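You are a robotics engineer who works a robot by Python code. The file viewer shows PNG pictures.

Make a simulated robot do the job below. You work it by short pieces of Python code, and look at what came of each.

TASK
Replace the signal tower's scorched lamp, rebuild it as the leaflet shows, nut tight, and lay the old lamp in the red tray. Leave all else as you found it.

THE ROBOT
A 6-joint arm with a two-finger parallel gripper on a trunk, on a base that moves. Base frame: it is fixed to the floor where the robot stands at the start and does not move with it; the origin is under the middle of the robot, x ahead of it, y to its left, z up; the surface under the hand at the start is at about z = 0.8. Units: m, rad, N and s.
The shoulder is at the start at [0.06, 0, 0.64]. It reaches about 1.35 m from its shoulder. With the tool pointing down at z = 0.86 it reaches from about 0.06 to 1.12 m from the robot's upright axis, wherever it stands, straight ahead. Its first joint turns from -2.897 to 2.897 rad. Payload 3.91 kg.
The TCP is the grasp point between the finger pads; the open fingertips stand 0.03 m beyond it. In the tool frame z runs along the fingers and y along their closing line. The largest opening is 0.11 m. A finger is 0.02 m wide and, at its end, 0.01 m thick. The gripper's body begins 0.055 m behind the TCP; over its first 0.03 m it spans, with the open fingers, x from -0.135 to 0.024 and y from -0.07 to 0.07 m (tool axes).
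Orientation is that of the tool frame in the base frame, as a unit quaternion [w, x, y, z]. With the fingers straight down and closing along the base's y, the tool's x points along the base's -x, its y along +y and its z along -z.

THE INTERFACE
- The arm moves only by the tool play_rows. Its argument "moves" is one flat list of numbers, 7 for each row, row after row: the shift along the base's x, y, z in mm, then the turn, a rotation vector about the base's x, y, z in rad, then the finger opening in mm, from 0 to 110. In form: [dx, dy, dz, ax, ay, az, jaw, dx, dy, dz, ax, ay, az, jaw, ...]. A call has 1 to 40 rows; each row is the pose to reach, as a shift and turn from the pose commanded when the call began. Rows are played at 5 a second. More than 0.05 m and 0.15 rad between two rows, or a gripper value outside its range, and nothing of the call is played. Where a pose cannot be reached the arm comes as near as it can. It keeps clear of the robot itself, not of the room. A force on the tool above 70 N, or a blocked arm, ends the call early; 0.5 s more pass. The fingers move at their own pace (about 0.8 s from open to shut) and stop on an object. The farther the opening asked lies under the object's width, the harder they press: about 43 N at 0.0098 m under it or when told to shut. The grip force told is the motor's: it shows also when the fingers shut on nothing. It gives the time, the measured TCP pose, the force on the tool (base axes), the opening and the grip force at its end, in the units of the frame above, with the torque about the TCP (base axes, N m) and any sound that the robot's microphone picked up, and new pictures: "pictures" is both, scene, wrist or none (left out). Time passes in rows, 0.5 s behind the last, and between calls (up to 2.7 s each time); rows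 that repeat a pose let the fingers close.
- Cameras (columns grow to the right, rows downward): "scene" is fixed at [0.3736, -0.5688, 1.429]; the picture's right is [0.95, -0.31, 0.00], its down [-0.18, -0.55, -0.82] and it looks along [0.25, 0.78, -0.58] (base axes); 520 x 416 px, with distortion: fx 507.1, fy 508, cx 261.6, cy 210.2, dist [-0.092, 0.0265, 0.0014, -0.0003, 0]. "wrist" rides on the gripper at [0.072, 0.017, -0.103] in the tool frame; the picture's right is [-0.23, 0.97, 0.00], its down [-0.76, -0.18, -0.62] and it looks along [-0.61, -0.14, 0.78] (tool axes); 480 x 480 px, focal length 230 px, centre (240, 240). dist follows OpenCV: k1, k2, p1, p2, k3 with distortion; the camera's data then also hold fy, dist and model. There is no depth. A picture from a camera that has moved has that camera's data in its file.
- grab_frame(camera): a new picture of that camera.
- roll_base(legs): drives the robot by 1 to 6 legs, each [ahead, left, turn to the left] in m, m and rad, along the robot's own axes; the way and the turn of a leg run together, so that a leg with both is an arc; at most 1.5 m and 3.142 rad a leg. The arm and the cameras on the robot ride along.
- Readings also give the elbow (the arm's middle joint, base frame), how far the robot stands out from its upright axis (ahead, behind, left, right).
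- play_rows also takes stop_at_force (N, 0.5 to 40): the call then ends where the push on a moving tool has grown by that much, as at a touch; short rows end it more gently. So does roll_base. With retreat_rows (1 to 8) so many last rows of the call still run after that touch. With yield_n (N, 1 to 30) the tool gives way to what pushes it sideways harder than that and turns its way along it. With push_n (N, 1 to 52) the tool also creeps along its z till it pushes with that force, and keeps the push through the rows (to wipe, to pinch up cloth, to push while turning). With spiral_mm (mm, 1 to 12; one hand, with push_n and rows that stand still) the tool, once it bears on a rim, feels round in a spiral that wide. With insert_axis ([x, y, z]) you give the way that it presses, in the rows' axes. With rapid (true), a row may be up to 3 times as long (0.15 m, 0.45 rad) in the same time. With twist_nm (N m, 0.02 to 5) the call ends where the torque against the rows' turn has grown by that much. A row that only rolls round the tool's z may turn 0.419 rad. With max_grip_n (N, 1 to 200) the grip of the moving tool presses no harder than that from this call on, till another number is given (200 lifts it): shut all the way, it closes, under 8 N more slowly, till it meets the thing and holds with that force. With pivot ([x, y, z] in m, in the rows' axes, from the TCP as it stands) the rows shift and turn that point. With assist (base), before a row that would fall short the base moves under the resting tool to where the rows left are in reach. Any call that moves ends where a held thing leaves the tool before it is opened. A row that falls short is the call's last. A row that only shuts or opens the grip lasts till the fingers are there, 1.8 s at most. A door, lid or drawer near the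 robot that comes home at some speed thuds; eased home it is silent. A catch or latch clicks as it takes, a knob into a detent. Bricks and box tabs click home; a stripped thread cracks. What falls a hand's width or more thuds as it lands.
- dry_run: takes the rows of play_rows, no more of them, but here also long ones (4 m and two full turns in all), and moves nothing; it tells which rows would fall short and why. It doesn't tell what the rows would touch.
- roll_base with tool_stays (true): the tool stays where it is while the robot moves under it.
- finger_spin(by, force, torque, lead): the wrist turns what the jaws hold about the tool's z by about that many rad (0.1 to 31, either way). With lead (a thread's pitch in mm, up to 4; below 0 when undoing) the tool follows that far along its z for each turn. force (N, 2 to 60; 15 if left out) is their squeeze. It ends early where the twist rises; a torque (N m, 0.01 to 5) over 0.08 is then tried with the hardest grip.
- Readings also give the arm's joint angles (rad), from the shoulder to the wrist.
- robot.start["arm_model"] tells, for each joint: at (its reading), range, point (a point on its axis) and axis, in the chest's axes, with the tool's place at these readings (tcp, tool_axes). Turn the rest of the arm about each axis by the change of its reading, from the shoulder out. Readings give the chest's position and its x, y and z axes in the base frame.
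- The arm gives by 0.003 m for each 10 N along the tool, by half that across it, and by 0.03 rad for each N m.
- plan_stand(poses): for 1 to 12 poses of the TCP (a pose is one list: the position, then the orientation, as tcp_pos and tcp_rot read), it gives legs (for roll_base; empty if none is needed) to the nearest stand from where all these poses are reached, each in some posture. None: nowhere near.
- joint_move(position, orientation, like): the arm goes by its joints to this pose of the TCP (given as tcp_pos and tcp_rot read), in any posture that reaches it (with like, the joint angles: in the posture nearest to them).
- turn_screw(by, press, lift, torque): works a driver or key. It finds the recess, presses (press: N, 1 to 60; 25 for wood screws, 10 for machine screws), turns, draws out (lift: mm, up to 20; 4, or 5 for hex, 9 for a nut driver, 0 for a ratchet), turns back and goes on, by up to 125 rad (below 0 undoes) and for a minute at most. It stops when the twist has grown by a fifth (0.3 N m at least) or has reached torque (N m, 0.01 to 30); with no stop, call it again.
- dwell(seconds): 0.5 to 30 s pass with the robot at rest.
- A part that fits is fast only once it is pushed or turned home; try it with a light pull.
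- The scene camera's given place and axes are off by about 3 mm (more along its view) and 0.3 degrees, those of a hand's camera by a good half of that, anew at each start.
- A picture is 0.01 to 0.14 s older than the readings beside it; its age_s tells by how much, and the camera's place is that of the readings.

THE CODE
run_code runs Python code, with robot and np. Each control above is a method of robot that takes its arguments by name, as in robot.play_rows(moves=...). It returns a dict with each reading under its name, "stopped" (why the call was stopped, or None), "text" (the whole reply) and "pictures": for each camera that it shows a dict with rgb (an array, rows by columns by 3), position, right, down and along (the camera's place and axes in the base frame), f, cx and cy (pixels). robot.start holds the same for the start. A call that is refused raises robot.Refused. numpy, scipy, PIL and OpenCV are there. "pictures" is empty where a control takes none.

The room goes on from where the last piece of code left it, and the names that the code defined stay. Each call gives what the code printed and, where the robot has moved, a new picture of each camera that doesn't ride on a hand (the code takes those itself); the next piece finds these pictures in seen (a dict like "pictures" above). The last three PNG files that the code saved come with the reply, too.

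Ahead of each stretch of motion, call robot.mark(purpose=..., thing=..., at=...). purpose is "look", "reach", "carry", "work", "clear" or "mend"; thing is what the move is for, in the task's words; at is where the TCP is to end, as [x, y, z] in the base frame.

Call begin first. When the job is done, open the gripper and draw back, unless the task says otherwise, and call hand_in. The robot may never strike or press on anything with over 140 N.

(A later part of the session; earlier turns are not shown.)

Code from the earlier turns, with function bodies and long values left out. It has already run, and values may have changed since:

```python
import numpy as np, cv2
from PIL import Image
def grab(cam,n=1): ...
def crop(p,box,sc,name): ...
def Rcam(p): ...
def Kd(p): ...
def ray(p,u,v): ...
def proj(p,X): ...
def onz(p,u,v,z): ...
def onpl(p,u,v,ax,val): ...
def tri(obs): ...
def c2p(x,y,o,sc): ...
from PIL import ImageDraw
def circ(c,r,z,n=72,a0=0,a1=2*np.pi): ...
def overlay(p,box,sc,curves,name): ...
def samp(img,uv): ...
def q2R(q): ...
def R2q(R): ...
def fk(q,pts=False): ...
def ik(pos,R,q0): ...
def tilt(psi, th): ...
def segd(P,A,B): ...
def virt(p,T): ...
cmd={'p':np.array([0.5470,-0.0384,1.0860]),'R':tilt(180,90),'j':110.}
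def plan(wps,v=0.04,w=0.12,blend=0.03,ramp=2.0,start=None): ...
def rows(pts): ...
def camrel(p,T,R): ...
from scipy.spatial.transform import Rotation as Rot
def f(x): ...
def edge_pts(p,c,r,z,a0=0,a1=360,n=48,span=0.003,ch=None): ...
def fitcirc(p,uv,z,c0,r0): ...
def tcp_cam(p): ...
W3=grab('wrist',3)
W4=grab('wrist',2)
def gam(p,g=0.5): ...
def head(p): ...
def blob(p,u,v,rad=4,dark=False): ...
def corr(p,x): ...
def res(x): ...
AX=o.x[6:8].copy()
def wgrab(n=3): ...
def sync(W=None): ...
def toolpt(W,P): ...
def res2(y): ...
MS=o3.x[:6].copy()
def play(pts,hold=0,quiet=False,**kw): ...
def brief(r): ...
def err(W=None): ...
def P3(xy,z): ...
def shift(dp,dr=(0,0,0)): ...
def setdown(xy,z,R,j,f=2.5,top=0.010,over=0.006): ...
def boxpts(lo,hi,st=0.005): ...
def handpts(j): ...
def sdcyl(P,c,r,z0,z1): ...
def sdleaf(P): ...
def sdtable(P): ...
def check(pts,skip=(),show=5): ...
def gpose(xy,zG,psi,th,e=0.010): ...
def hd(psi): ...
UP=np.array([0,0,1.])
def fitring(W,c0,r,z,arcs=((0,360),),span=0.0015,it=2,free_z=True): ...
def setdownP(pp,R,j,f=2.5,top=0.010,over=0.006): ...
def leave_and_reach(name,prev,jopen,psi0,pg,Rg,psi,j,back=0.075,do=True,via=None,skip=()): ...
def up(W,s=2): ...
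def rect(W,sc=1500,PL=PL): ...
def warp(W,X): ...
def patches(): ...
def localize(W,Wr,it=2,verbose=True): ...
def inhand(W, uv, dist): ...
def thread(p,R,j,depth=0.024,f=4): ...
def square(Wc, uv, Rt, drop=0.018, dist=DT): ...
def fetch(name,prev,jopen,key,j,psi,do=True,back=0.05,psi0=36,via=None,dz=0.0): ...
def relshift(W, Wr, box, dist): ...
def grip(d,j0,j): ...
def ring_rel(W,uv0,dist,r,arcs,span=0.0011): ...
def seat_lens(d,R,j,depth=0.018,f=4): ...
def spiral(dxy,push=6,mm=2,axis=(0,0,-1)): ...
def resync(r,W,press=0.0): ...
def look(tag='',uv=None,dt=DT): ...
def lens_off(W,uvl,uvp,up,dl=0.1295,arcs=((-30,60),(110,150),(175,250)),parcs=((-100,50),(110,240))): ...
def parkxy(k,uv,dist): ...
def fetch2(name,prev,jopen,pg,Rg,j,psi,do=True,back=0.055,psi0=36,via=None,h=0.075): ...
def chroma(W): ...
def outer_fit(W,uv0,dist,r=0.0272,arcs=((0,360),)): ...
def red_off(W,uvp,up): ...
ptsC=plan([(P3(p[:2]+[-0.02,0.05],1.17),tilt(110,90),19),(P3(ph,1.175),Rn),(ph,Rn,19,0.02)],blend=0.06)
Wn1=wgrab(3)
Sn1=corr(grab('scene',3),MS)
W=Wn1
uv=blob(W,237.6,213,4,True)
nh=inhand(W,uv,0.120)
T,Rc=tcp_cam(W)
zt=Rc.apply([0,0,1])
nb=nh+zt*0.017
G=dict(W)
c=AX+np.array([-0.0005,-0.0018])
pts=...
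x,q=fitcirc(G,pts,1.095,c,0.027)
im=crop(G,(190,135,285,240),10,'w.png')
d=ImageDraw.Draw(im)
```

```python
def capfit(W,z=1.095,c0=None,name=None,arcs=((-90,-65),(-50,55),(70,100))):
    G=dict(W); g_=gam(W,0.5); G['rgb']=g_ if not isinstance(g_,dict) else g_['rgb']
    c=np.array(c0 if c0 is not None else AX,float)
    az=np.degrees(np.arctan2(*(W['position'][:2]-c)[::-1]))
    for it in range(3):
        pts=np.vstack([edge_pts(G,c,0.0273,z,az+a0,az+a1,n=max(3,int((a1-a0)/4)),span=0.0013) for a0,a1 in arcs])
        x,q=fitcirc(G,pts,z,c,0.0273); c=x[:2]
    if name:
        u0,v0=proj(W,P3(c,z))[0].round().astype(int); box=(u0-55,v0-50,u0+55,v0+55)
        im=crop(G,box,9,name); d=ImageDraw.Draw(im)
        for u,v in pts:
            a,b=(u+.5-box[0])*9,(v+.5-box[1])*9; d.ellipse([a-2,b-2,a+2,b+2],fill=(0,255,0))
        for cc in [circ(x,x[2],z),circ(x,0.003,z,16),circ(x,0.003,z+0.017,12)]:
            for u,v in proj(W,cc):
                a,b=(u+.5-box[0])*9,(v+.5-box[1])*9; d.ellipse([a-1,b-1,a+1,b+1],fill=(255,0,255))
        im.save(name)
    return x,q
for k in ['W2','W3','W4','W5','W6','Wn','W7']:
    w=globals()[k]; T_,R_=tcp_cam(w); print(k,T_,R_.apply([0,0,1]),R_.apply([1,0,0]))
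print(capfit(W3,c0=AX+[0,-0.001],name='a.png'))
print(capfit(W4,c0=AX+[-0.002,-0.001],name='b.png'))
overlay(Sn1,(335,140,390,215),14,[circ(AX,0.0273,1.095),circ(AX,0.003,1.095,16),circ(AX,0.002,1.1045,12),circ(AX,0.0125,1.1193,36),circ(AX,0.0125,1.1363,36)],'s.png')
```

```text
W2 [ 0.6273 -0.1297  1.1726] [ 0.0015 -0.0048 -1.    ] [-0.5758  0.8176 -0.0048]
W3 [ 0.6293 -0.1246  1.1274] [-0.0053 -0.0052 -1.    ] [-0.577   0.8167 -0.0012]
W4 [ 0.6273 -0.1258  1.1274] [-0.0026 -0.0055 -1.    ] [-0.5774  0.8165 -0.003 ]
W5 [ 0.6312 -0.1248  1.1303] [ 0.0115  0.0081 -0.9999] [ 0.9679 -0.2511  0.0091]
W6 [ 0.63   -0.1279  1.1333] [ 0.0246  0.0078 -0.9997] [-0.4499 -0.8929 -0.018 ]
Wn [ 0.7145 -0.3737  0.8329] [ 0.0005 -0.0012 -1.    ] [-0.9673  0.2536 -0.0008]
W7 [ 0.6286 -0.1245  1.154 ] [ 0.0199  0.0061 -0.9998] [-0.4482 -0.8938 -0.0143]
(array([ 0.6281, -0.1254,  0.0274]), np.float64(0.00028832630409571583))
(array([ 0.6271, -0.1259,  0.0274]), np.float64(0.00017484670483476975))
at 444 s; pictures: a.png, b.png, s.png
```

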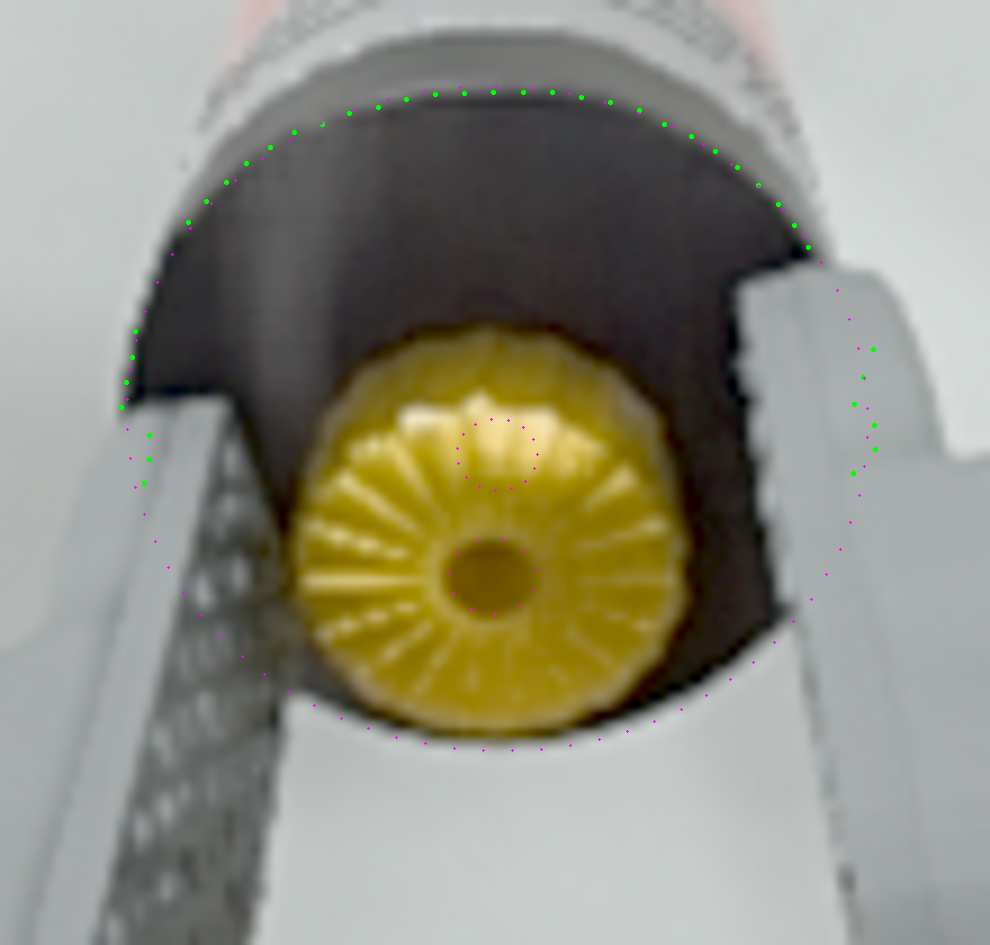

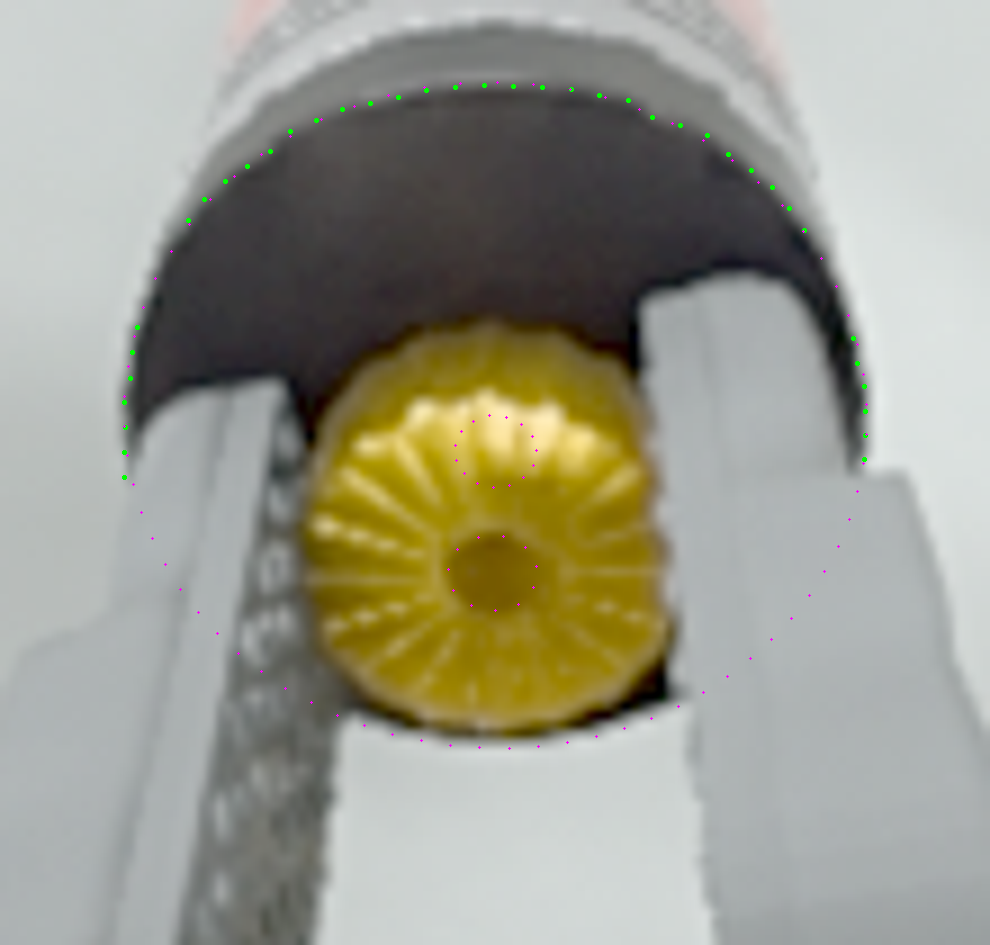

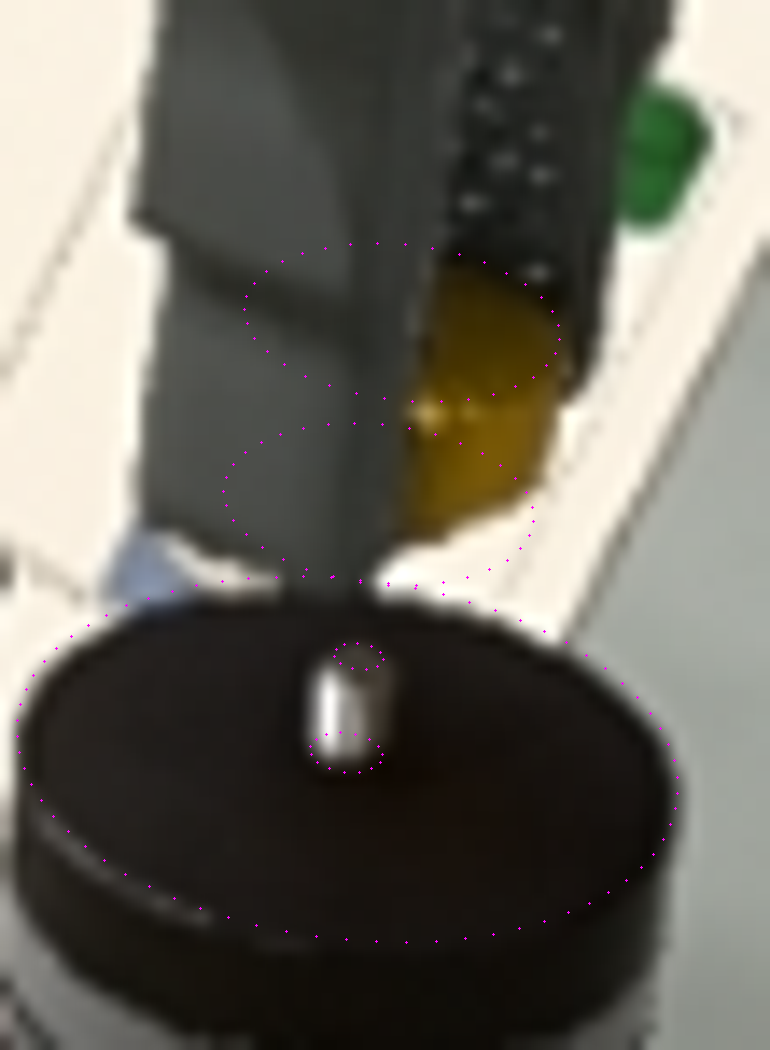

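```python
ims=[]
for k in ['W4','Wn1','W7','Wn0']:
    w=globals()[k]; g_=gam(w,0.7); g_=g_ if not isinstance(g_,dict) else g_['rgb']
    im=Image.fromarray(g_).crop((205,175,275,245)).resize((560,560),Image.BICUBIC); d=ImageDraw.Draw(im)
    for t in range(0,70,10):
        d.line([(t*8,0),(t*8,8)],fill=(255,0,255)); d.line([(0,t*8),(8,t*8)],fill=(255,0,255))
    d.text((20,20),k,fill=(255,0,255)); ims.append(np.array(im))
    print(k,blob(w,237.6,213,4,True),w['position'])
Image.fromarray(np.vstack([np.hstack(ims[:2]),np.hstack(ims[2:])])).save('a.png')
```

```text
W4 (np.float64(237.5252385735811), np.float64(213.06830738322452)) [ 0.6009 -0.0561  1.2321]
Wn1 (np.float64(237.5122031935137), np.float64(213.01646396955405)) [ 0.6038 -0.0561  1.2582]
W7 (np.float64(237.45158007909998), np.float64(212.67006489267752)) [ 0.578  -0.1812  1.2576]
Wn0 (np.float64(237.51362785213954), np.float64(212.98058117761286)) [ 0.7274 -0.2986  0.9395]
at 444 s; pictures: a.png
```

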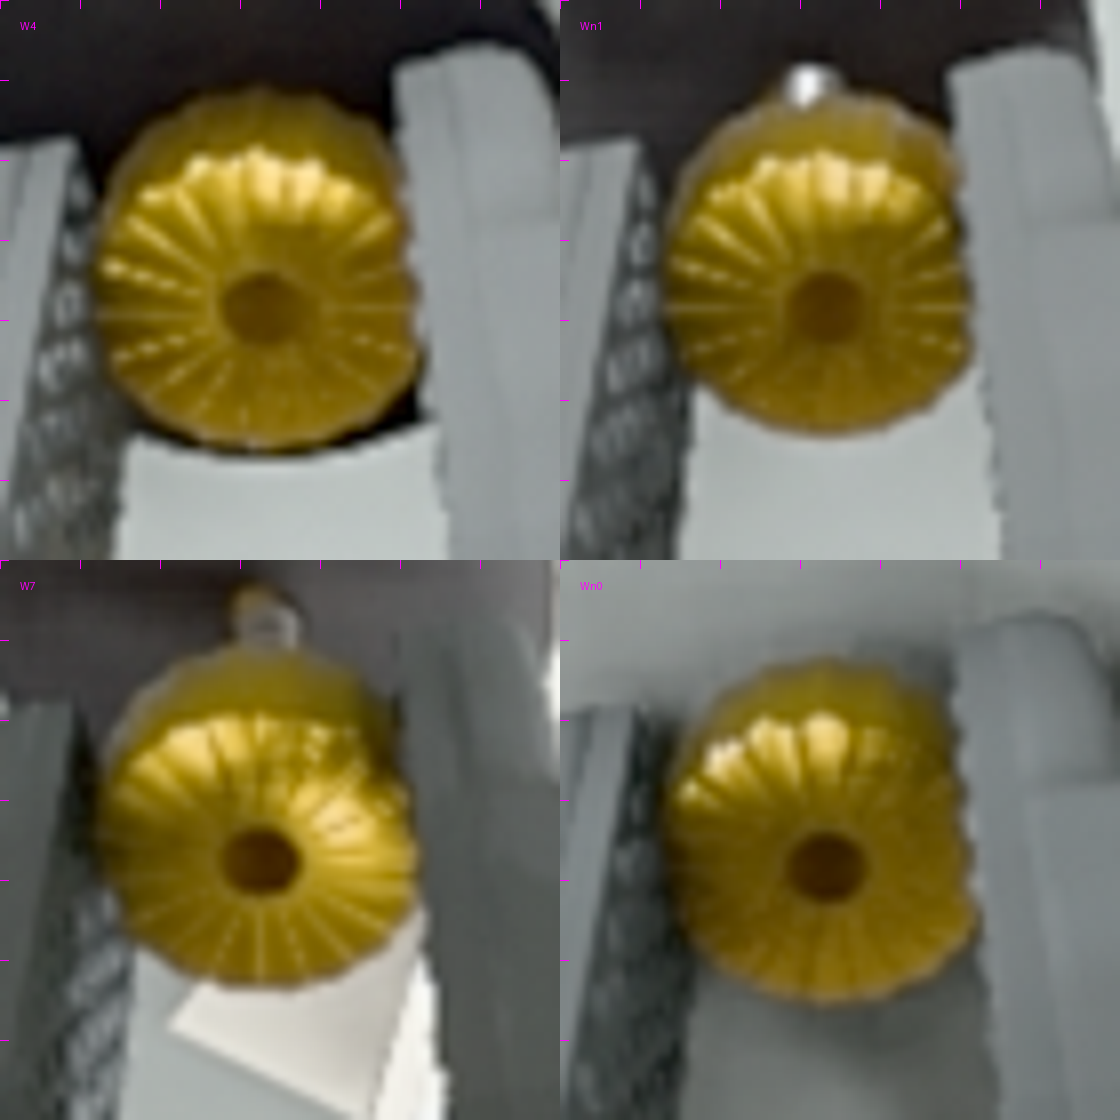

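```python
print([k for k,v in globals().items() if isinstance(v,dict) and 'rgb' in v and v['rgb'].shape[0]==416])
ims=[]
for k in ['S3','S4','Sn1']:
    if k not in globals(): continue
    w=globals()[k]; ims.append(np.array(Image.fromarray(w['rgb']).crop((335,110,395,220)).resize((480,880),Image.BICUBIC)))
Image.fromarray(np.hstack(ims)).save('a.png')
```

```text
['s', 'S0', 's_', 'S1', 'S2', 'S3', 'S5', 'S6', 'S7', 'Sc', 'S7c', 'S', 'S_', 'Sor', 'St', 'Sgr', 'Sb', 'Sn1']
at 444 s; pictures: a.png
```

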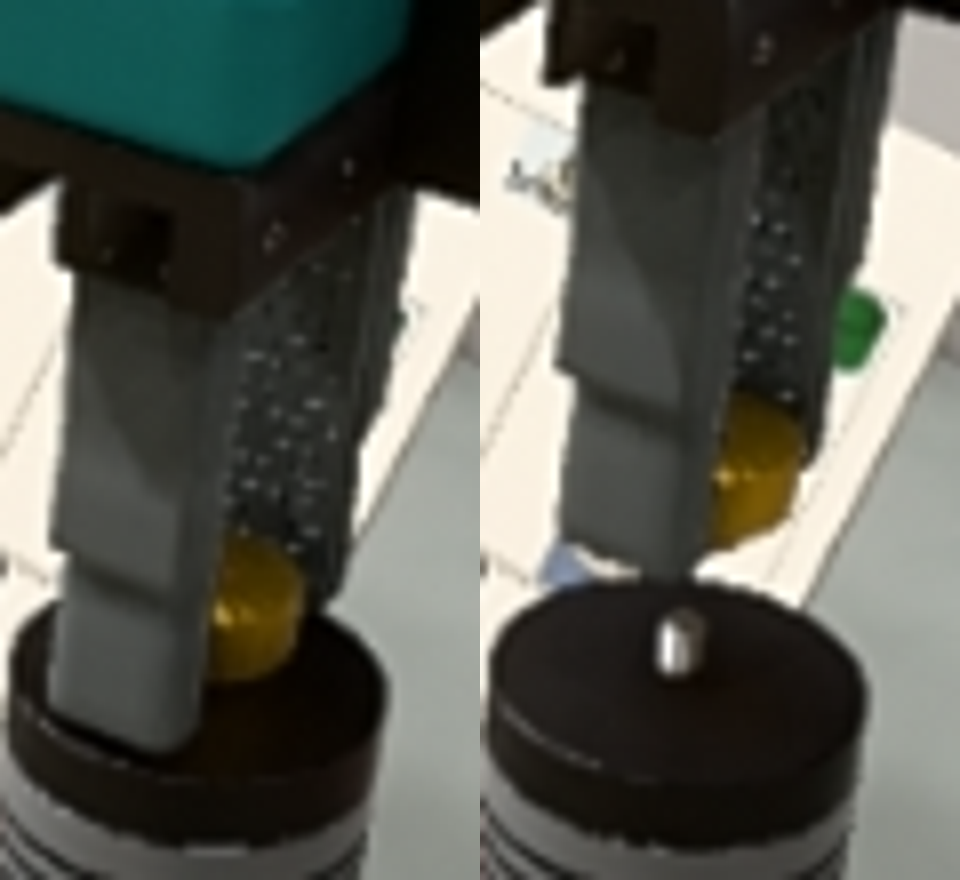

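```python
p=cmd['p'].copy(); q=p+[-0.0003,-0.0018,-0.011]
r=play([(p+(q-p)*t,cmd['R'],19) for t in (0.35,0.8,1.0)])
Wn2=wgrab(3); Sn2=corr(grab('scene',3),MS)
def nutoff(W,name=None):
    uv=blob(W,237.6,213,4,True); nh=inhand(W,uv,0.120); T,Rc=tcp_cam(W)
    zc=1.095+(T[2]-cmd['p'][2])+0.0003
    x,q=capfit(W,z=zc,c0=nh[:2]+[0,-0.001],name=name,arcs=((-90,-65),(-50,55),(70,98)))
    print('hole',np.round(uv,2),'nut',nh,'tcp',T,'cap',x,'zc',round(zc,4),'nut-cap mm',((nh[:2]-x[:2])*1000).round(2))
nutoff(Wn2,'w.png'); print(err(Wn2))
overlay(Sn2,(335,140,390,215),14,[circ(AX,0.0273,1.095),circ(AX,0.003,1.095,16),circ(AX,0.002,1.1045,12),circ(AX,0.0125,1.1083,36),circ(AX,0.0125,1.1253,36)],'s.png')
```

```text
t 444.7  tcp [0.6304, -0.1257, 1.1423] err [0.9 1.8 0.8] F [0.0, 0.0, -0.2] T [0.04, -0.01, 0.02] w 0.0243 g 21.6 q [-0.25  0.    1.44  0.    1.7   1.21]
hole [237.53 213.07] nut [ 0.6305 -0.1272  1.1269] tcp [ 0.6306 -0.1277  1.1418] cap [ 0.6298 -0.128   0.0272] zc 1.0956 nut-cap mm [0.7  0.81]
(array([ 0.001 , -0.0002,  0.0003]), array([ 0.0033, -0.0023, -0.0028]))
at 445 s; pictures: scene, w.png, s.png
```

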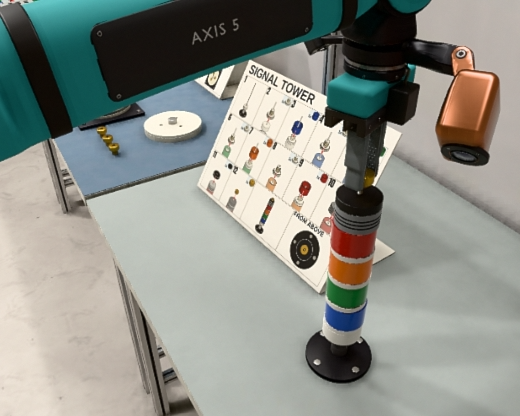

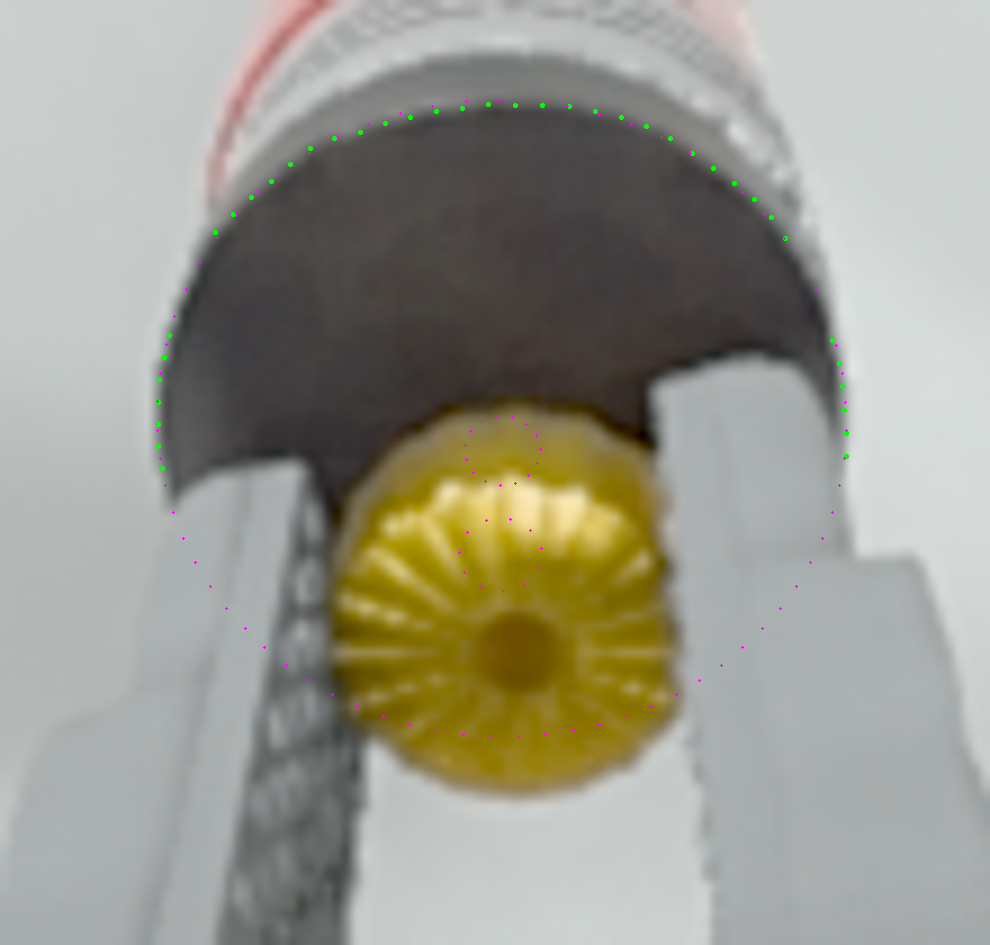

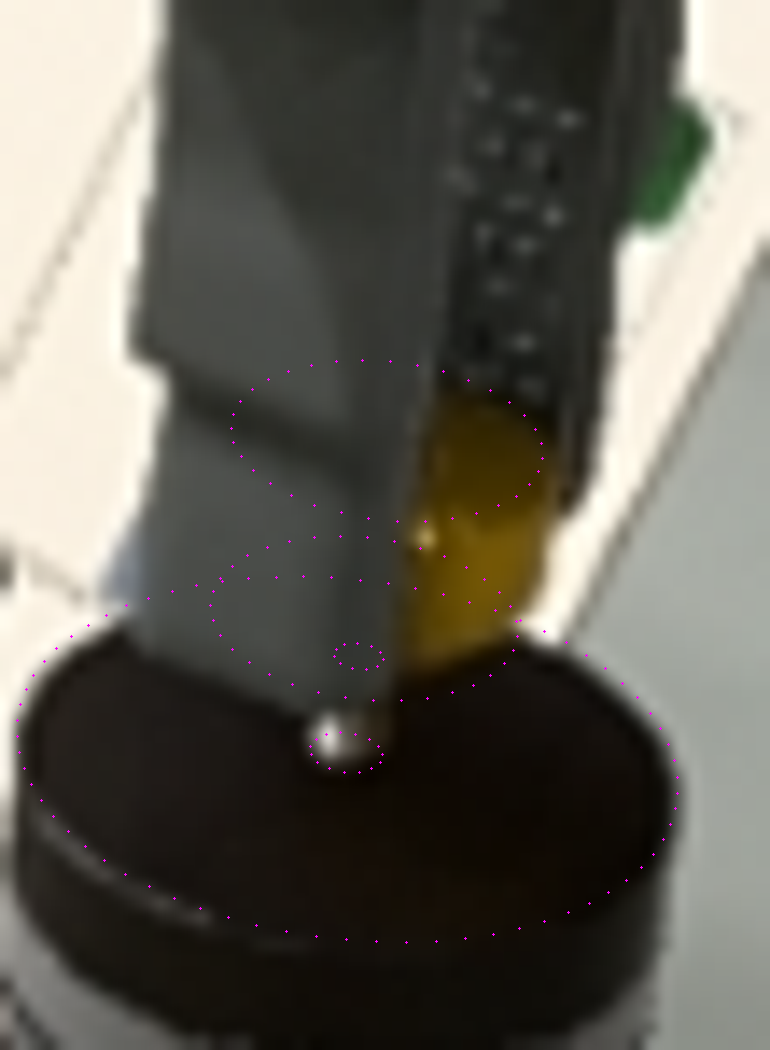

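```python
p=cmd['p'].copy()+[-0.0003,-0.0003,0]
r=play([(p-dz*UP,cmd['R'],19) for dz in (0.002,0.004,0.006,0.008,0.010,0.012,0.0135)],stop_at_force=4)
print(cmd['p'])
Wn3=wgrab(3); Sn3=corr(grab('scene',3),MS)
nutoff(Wn3,'w.png'); print(err(Wn3))
overlay(Sn3,(335,140,390,215),14,[circ(AX,0.0273,1.095)],'s.png')
```

```text
t 446.2 STOP: stopped in row 5: the force on the tool changed by as much as was asked; the commanded pos tcp [0.6288, -0.1236, 1.1366] err [-0.4  4.2  0. ] F [-3.6, 0.2, -1.1] T [-0.05, 0.11, -0.03] w 0.0243 g 21.5 q [-0.25  0.    1.45  0.    1.69  1.22]
[ 0.6292 -0.1278  1.1366]
hole [237.51 213.02] nut [ 0.6296 -0.1257  1.1224] tcp [ 0.6297 -0.1262  1.1372] cap [ 0.6293 -0.1271  0.0271] zc 1.0959 nut-cap mm [0.28 1.4 ]
(array([0.0005, 0.0015, 0.0006]), array([ 0.0022,  0.0015, -0.0041]))
at 446 s; pictures: scene, w.png, s.png
```

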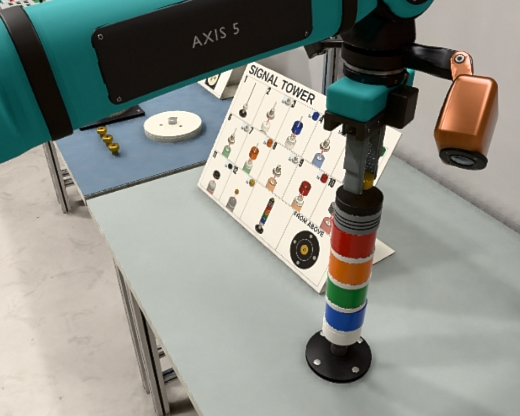

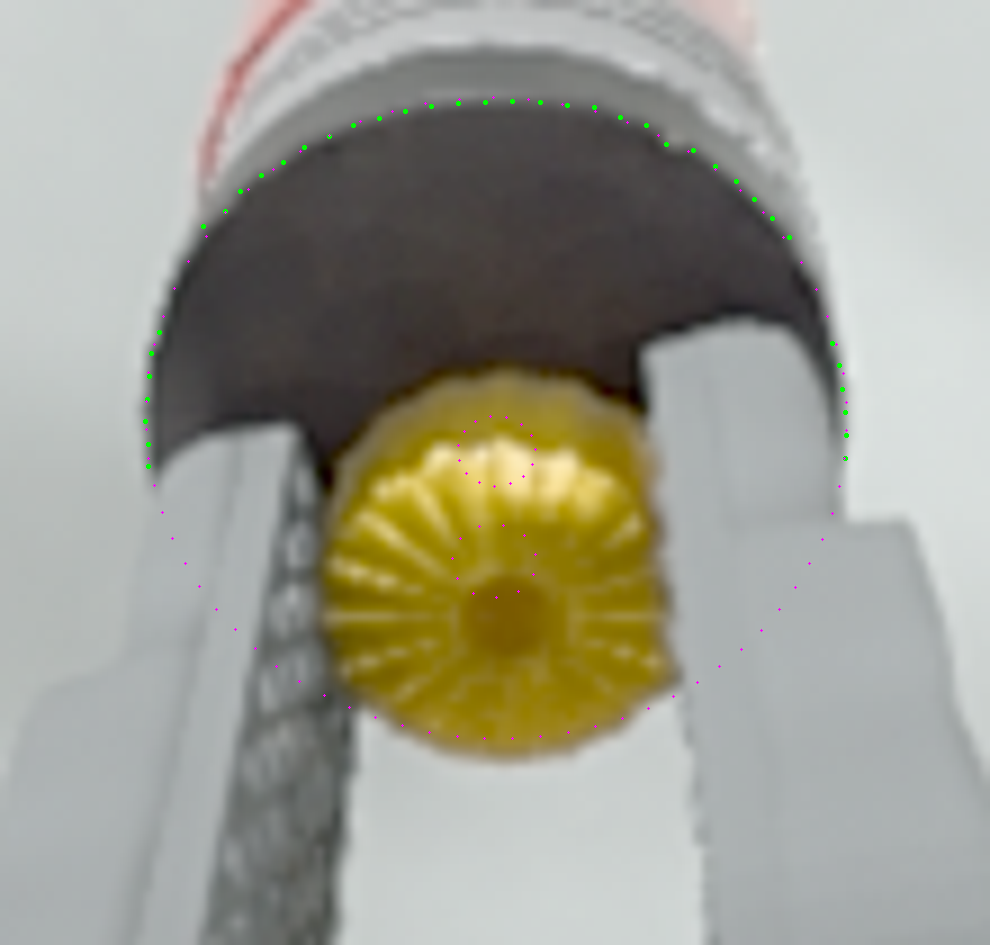

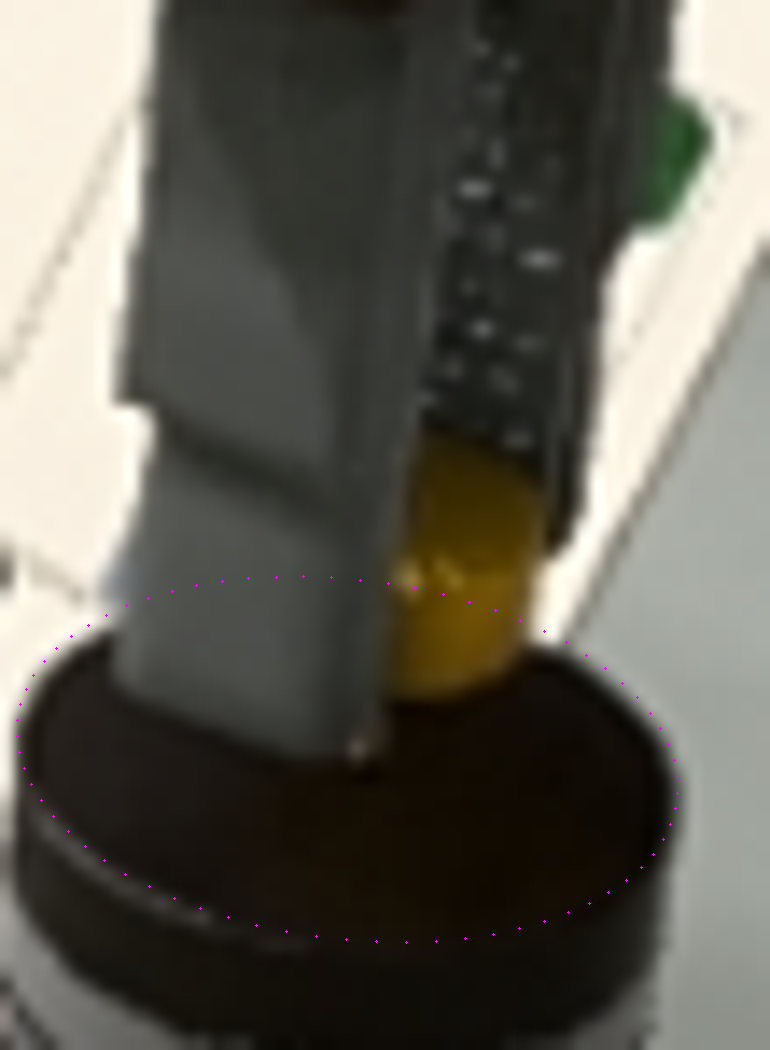

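```python
print(r['text'])
for k in ['S5','S6','S7']:
    print(k)
ims=[np.array(Image.fromarray(globals()[k]['rgb']).crop((335,140,390,215)).resize((440,600),Image.BICUBIC)) for k in ['S2','S5','S6','Sn3']]
Image.fromarray(np.hstack(ims)).save('a.png')
```

```text
time: 446.2
tcp_pos: [0.6288, -0.1236, 1.1366]
tcp_rot: [-0.002, 0.464, 0.886, 0.001]
contact_force: [-3.6, 0.2, -1.1]
ft_torque: [-0.05, 0.11, -0.03]
gripper_width: 0.0243
grip_force: 21.5
joint angles: [-0.248, 0.002, 0.0, 1.447, 0.005, 1.691, 1.215]
elbow: [0.1062, -0.2579, 1.2335]
joints allow a turn about the tool's z of: [1.745, -4.189]
robot x, y, heading: [0.0036, -0.268, 0.005]
stands out: [0.712, 0.305, 0.305, 0.305]
chest position: [0.0614, -0.2707, 0.639]
chest axes: [[1.0, 0.0021, -0.0027], [-0.0021, 1.0, -0.0005], [0.0027, 0.0005, 1.0]]
stopped in row 5: the force on the tool changed by as much as was asked; the commanded pose now lies on the row's line, as far along as the tool got
S5
S6
S7
at 446 s; pictures: a.png
```

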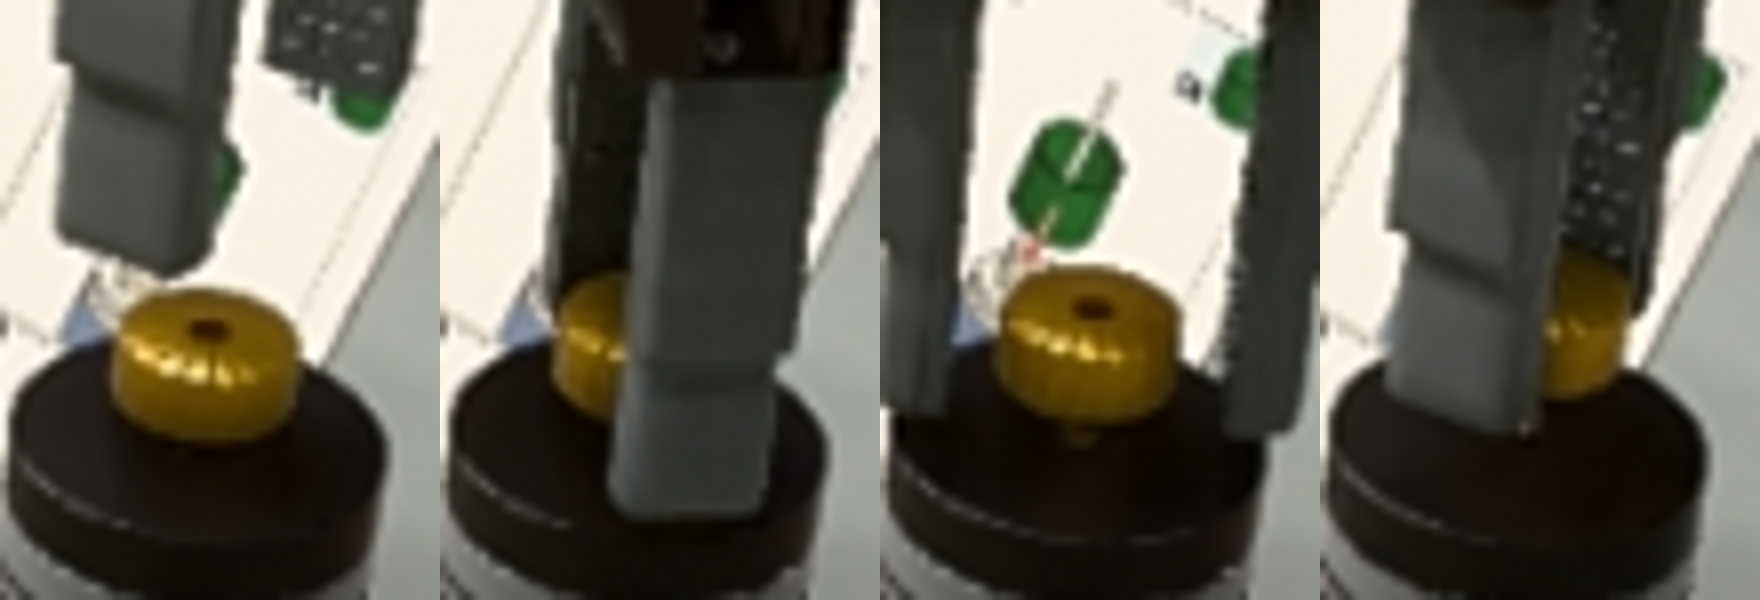

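```python
p=cmd['p'].copy()+[-0.0005,0.0002,0]
r=play([(p-dz*UP,cmd['R'],19) for dz in (0.0015,0.003,0.0045,0.006,0.0075)],stop_at_force=6)
print(cmd['p'])
Wn4=wgrab(3); Sn4=corr(grab('scene',3),MS)
nutoff(Wn4,'w.png'); print(err(Wn4))
ims=[np.array(Image.fromarray(globals()[k]['rgb']).crop((335,140,390,215)).resize((440,600),Image.BICUBIC)) for k in ['S2','S6','Sn3','Sn4']]
Image.fromarray(np.hstack(ims)).save('a.png')
```

```text
t 447.4  tcp [0.6286, -0.1249, 1.1352] err [-0.1  2.7  6.1] F [-2.3, 1.5, 4.8] T [0.0, 0.06, 0.01] w 0.0243 g 21.6 q [-0.25  0.    1.46  0.    1.68  1.22]
[ 0.6287 -0.1276  1.1291]
hole [237.51 212.83] nut [ 0.6296 -0.1258  1.1187] tcp [ 0.6298 -0.1266  1.1334] cap [ 0.6292 -0.1255  0.0264] zc 1.0996 nut-cap mm [ 0.43 -0.33]
(array([0.001 , 0.001 , 0.0043]), array([ 0.0045,  0.0007, -0.0026]))
at 447 s; pictures: scene, w.png, a.png
```

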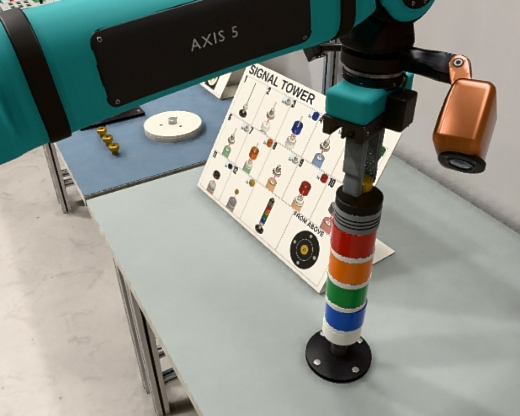

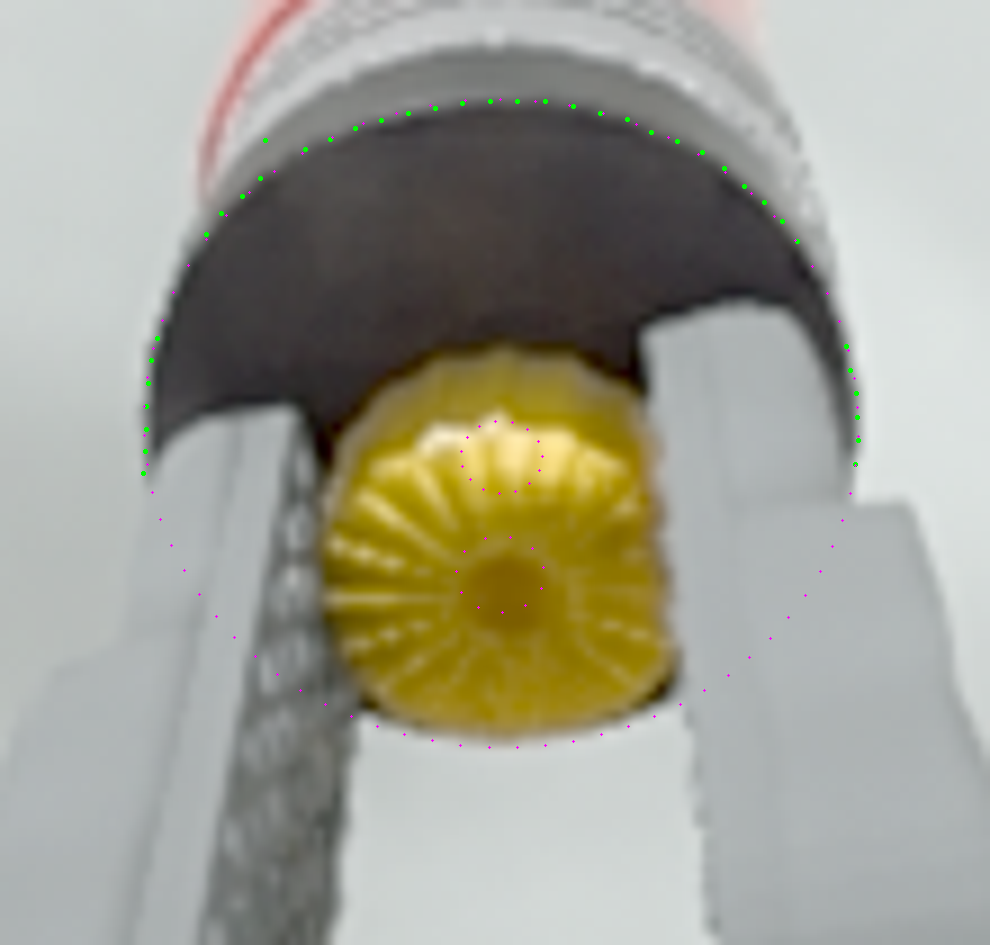

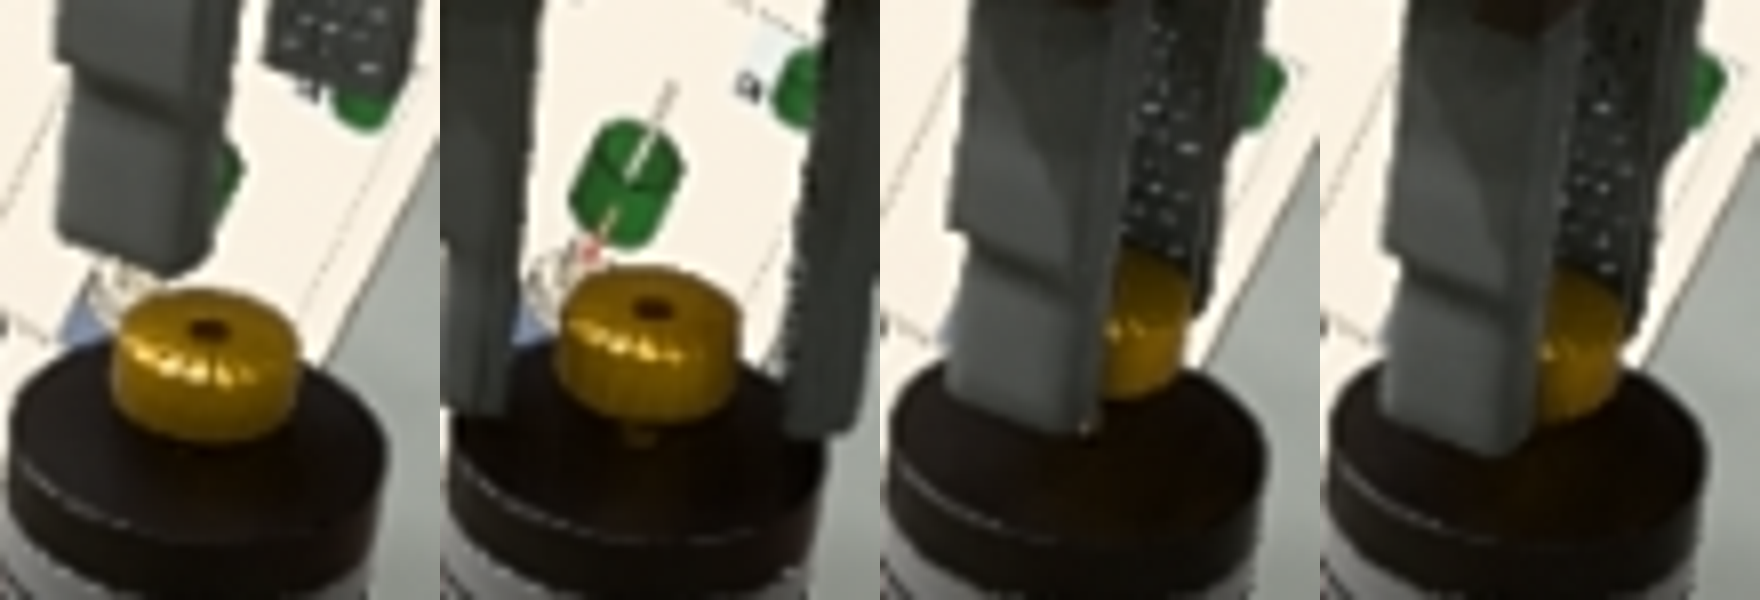

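```python
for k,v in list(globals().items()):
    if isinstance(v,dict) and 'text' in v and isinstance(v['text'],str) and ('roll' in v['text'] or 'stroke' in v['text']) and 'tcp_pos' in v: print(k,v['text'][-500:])
robot.mark(purpose='work', thing="signal tower's nut", at=[float(AX[0]),float(AX[1]),1.129])
p=cmd['p'].copy(); R0=cmd['R']
ang=[0.2,0.5,0.85,1.2,1.45]
pts=[(p,Rot.from_rotvec([0,0,-a])*R0,19) for a in ang]
pts.append((p+[0,0,0.0028],Rot.from_rotvec([0,0,-1.55])*R0,19))
r=play(pts,twist_nm=0.3)
print(r['text'][-400:]); print(cmd['p'])
Wn5=wgrab(3); Sn5=corr(grab('scene',3),MS)
print(err(Wn5), blob(Wn5,237.6,213,4,True))
ims=[np.array(Image.fromarray(globals()[k]['rgb']).crop((335,140,390,215)).resize((440,600),Image.BICUBIC)) for k in ['S2','S6','Sn4','Sn5']]
Image.fromarray(np.hstack(ims)).save('a.png')
crop(Wn5,(180,140,300,260),8,'w.png')
```

```text
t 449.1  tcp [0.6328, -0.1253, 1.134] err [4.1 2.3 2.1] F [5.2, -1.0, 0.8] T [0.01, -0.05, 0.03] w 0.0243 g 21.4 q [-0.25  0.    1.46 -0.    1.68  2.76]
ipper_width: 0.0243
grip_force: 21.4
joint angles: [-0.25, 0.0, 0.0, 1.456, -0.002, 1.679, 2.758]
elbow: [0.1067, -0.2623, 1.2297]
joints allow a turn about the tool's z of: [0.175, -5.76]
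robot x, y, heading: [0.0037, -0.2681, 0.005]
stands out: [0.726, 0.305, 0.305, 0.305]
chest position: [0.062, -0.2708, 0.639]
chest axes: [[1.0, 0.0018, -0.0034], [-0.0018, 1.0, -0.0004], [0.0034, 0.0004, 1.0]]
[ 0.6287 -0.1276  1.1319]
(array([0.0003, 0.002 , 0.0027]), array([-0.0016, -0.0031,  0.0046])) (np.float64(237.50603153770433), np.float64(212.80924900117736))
at 449 s; pictures: scene, a.png, w.png
```

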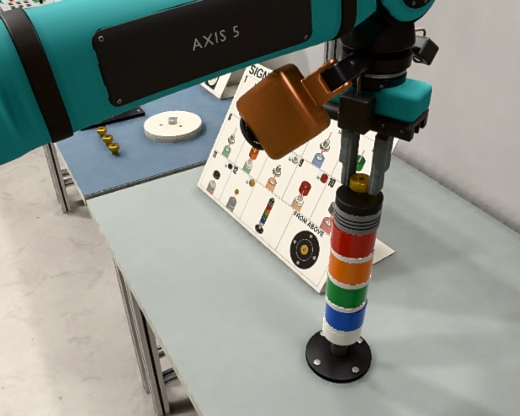

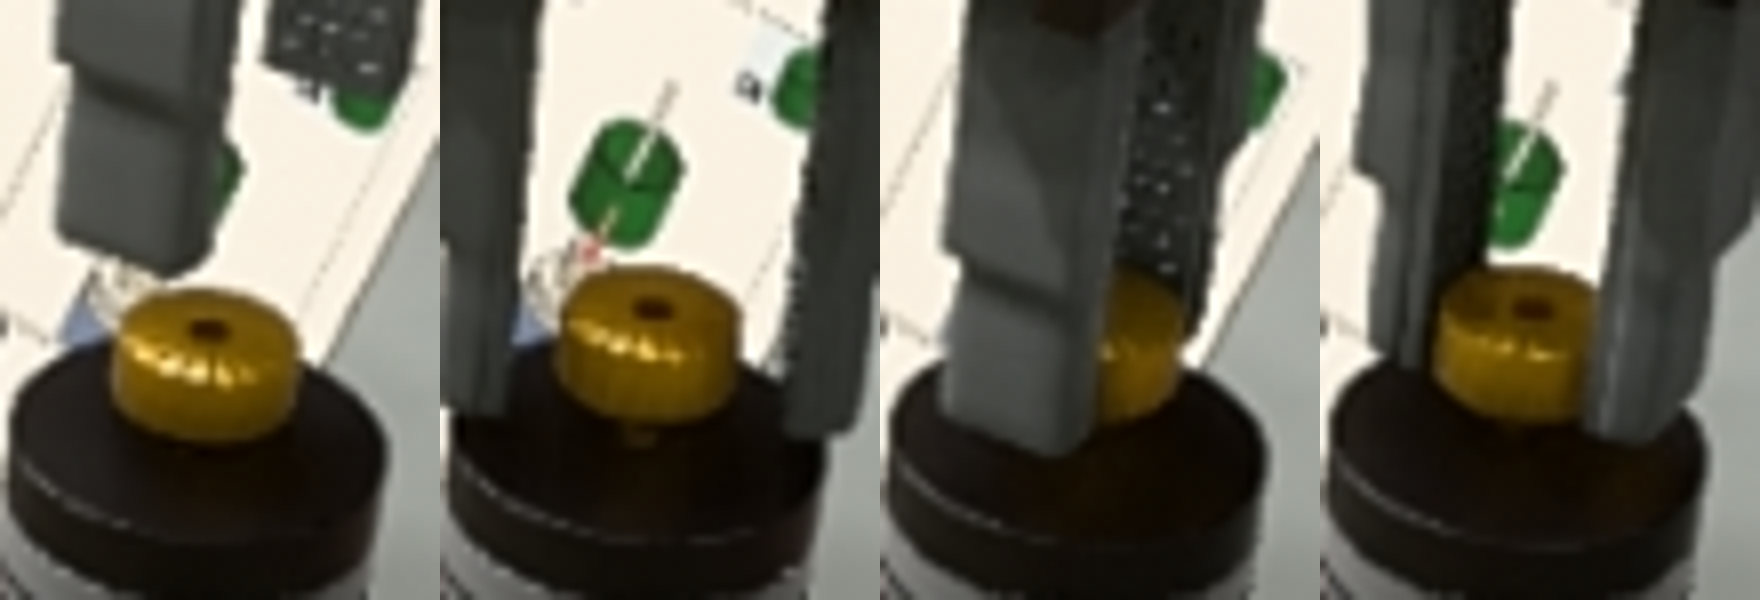

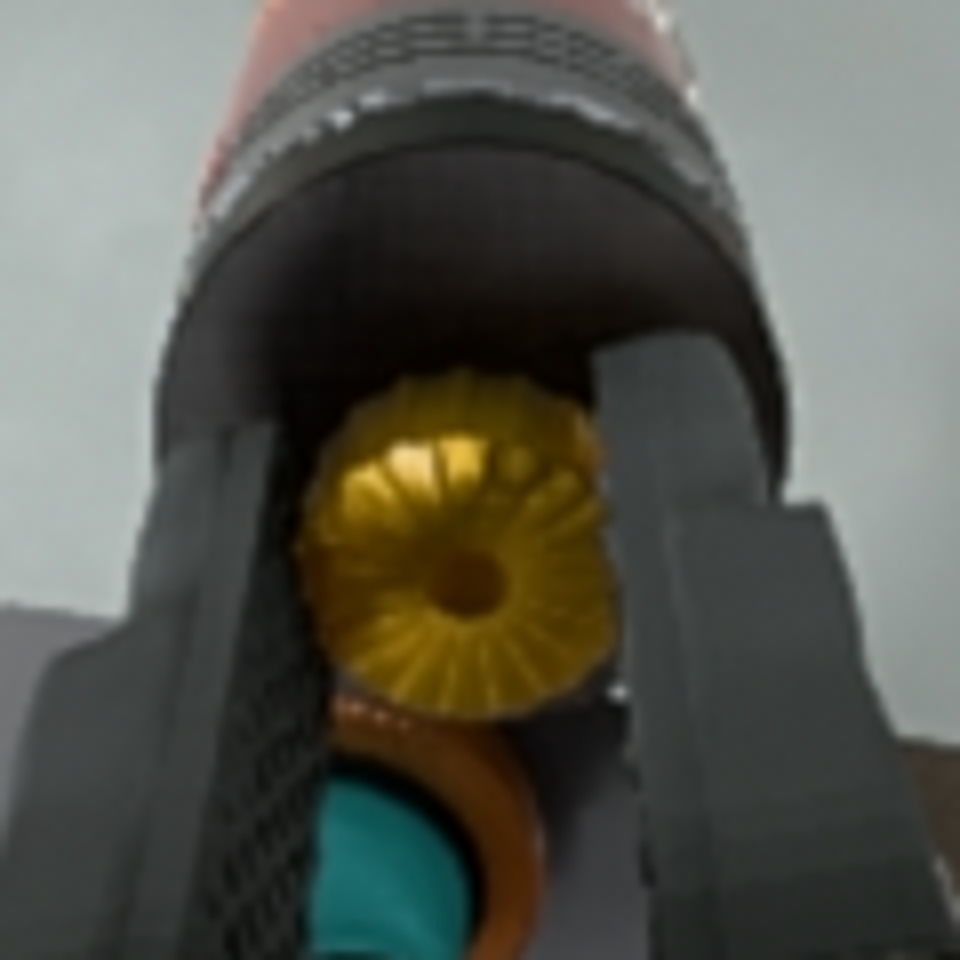

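```python
rs1=robot.finger_spin(by=31,force=20,torque=0.5,lead=1.0)
print(rs1['text'])
Wn6=wgrab(3); Sn6=corr(grab('scene',3),MS)
print(tcp_cam(Wn6)[0],tcp_cam(Wn6)[1].apply([0,0,1]), blob(Wn6,237.6,213,4,True))
ims=[np.array(Image.fromarray(globals()[k]['rgb']).crop((335,140,390,215)).resize((440,600),Image.BICUBIC)) for k in ['S2','S6','Sn5','Sn6']]
Image.fromarray(np.hstack(ims)).save('a.png')
crop(Wn6,(180,140,300,260),8,'w.png')
```

```text
time: 517.1
tcp_pos: [0.6293, -0.1272, 1.1314]
tcp_rot: [0.001, 0.92, 0.391, 0.0]
contact_force: [0.2, -0.3, 1.1]
mean force: [0.11, 0.17, 0.1]
ft_torque: [0.0, -0.02, -0.06]
gripper_width: 0.038
grip_force: 0.2
joint angles: [-0.248, -0.002, 0.0, 1.464, -0.003, 1.677, 2.588]
elbow: [0.1031, -0.2589, 1.235]
robot x, y, heading: [0.0036, -0.268, 0.005]
stands out: [0.719, 0.305, 0.305, 0.305]
chest position: [0.0616, -0.2707, 0.639]
chest axes: [[1.0, 0.002, -0.0029], [-0.002, 1.0, -0.0005], [0.0029, 0.0005, 1.0]]
fingers rolled: 18.675
strokes: 7
[ 0.6283 -0.1277  1.1311] [ 0.0002 -0.0063 -1.    ] (np.float64(237.43503821281598), np.float64(210.78440489551602))
at 517 s; pictures: scene, a.png, w.png
```

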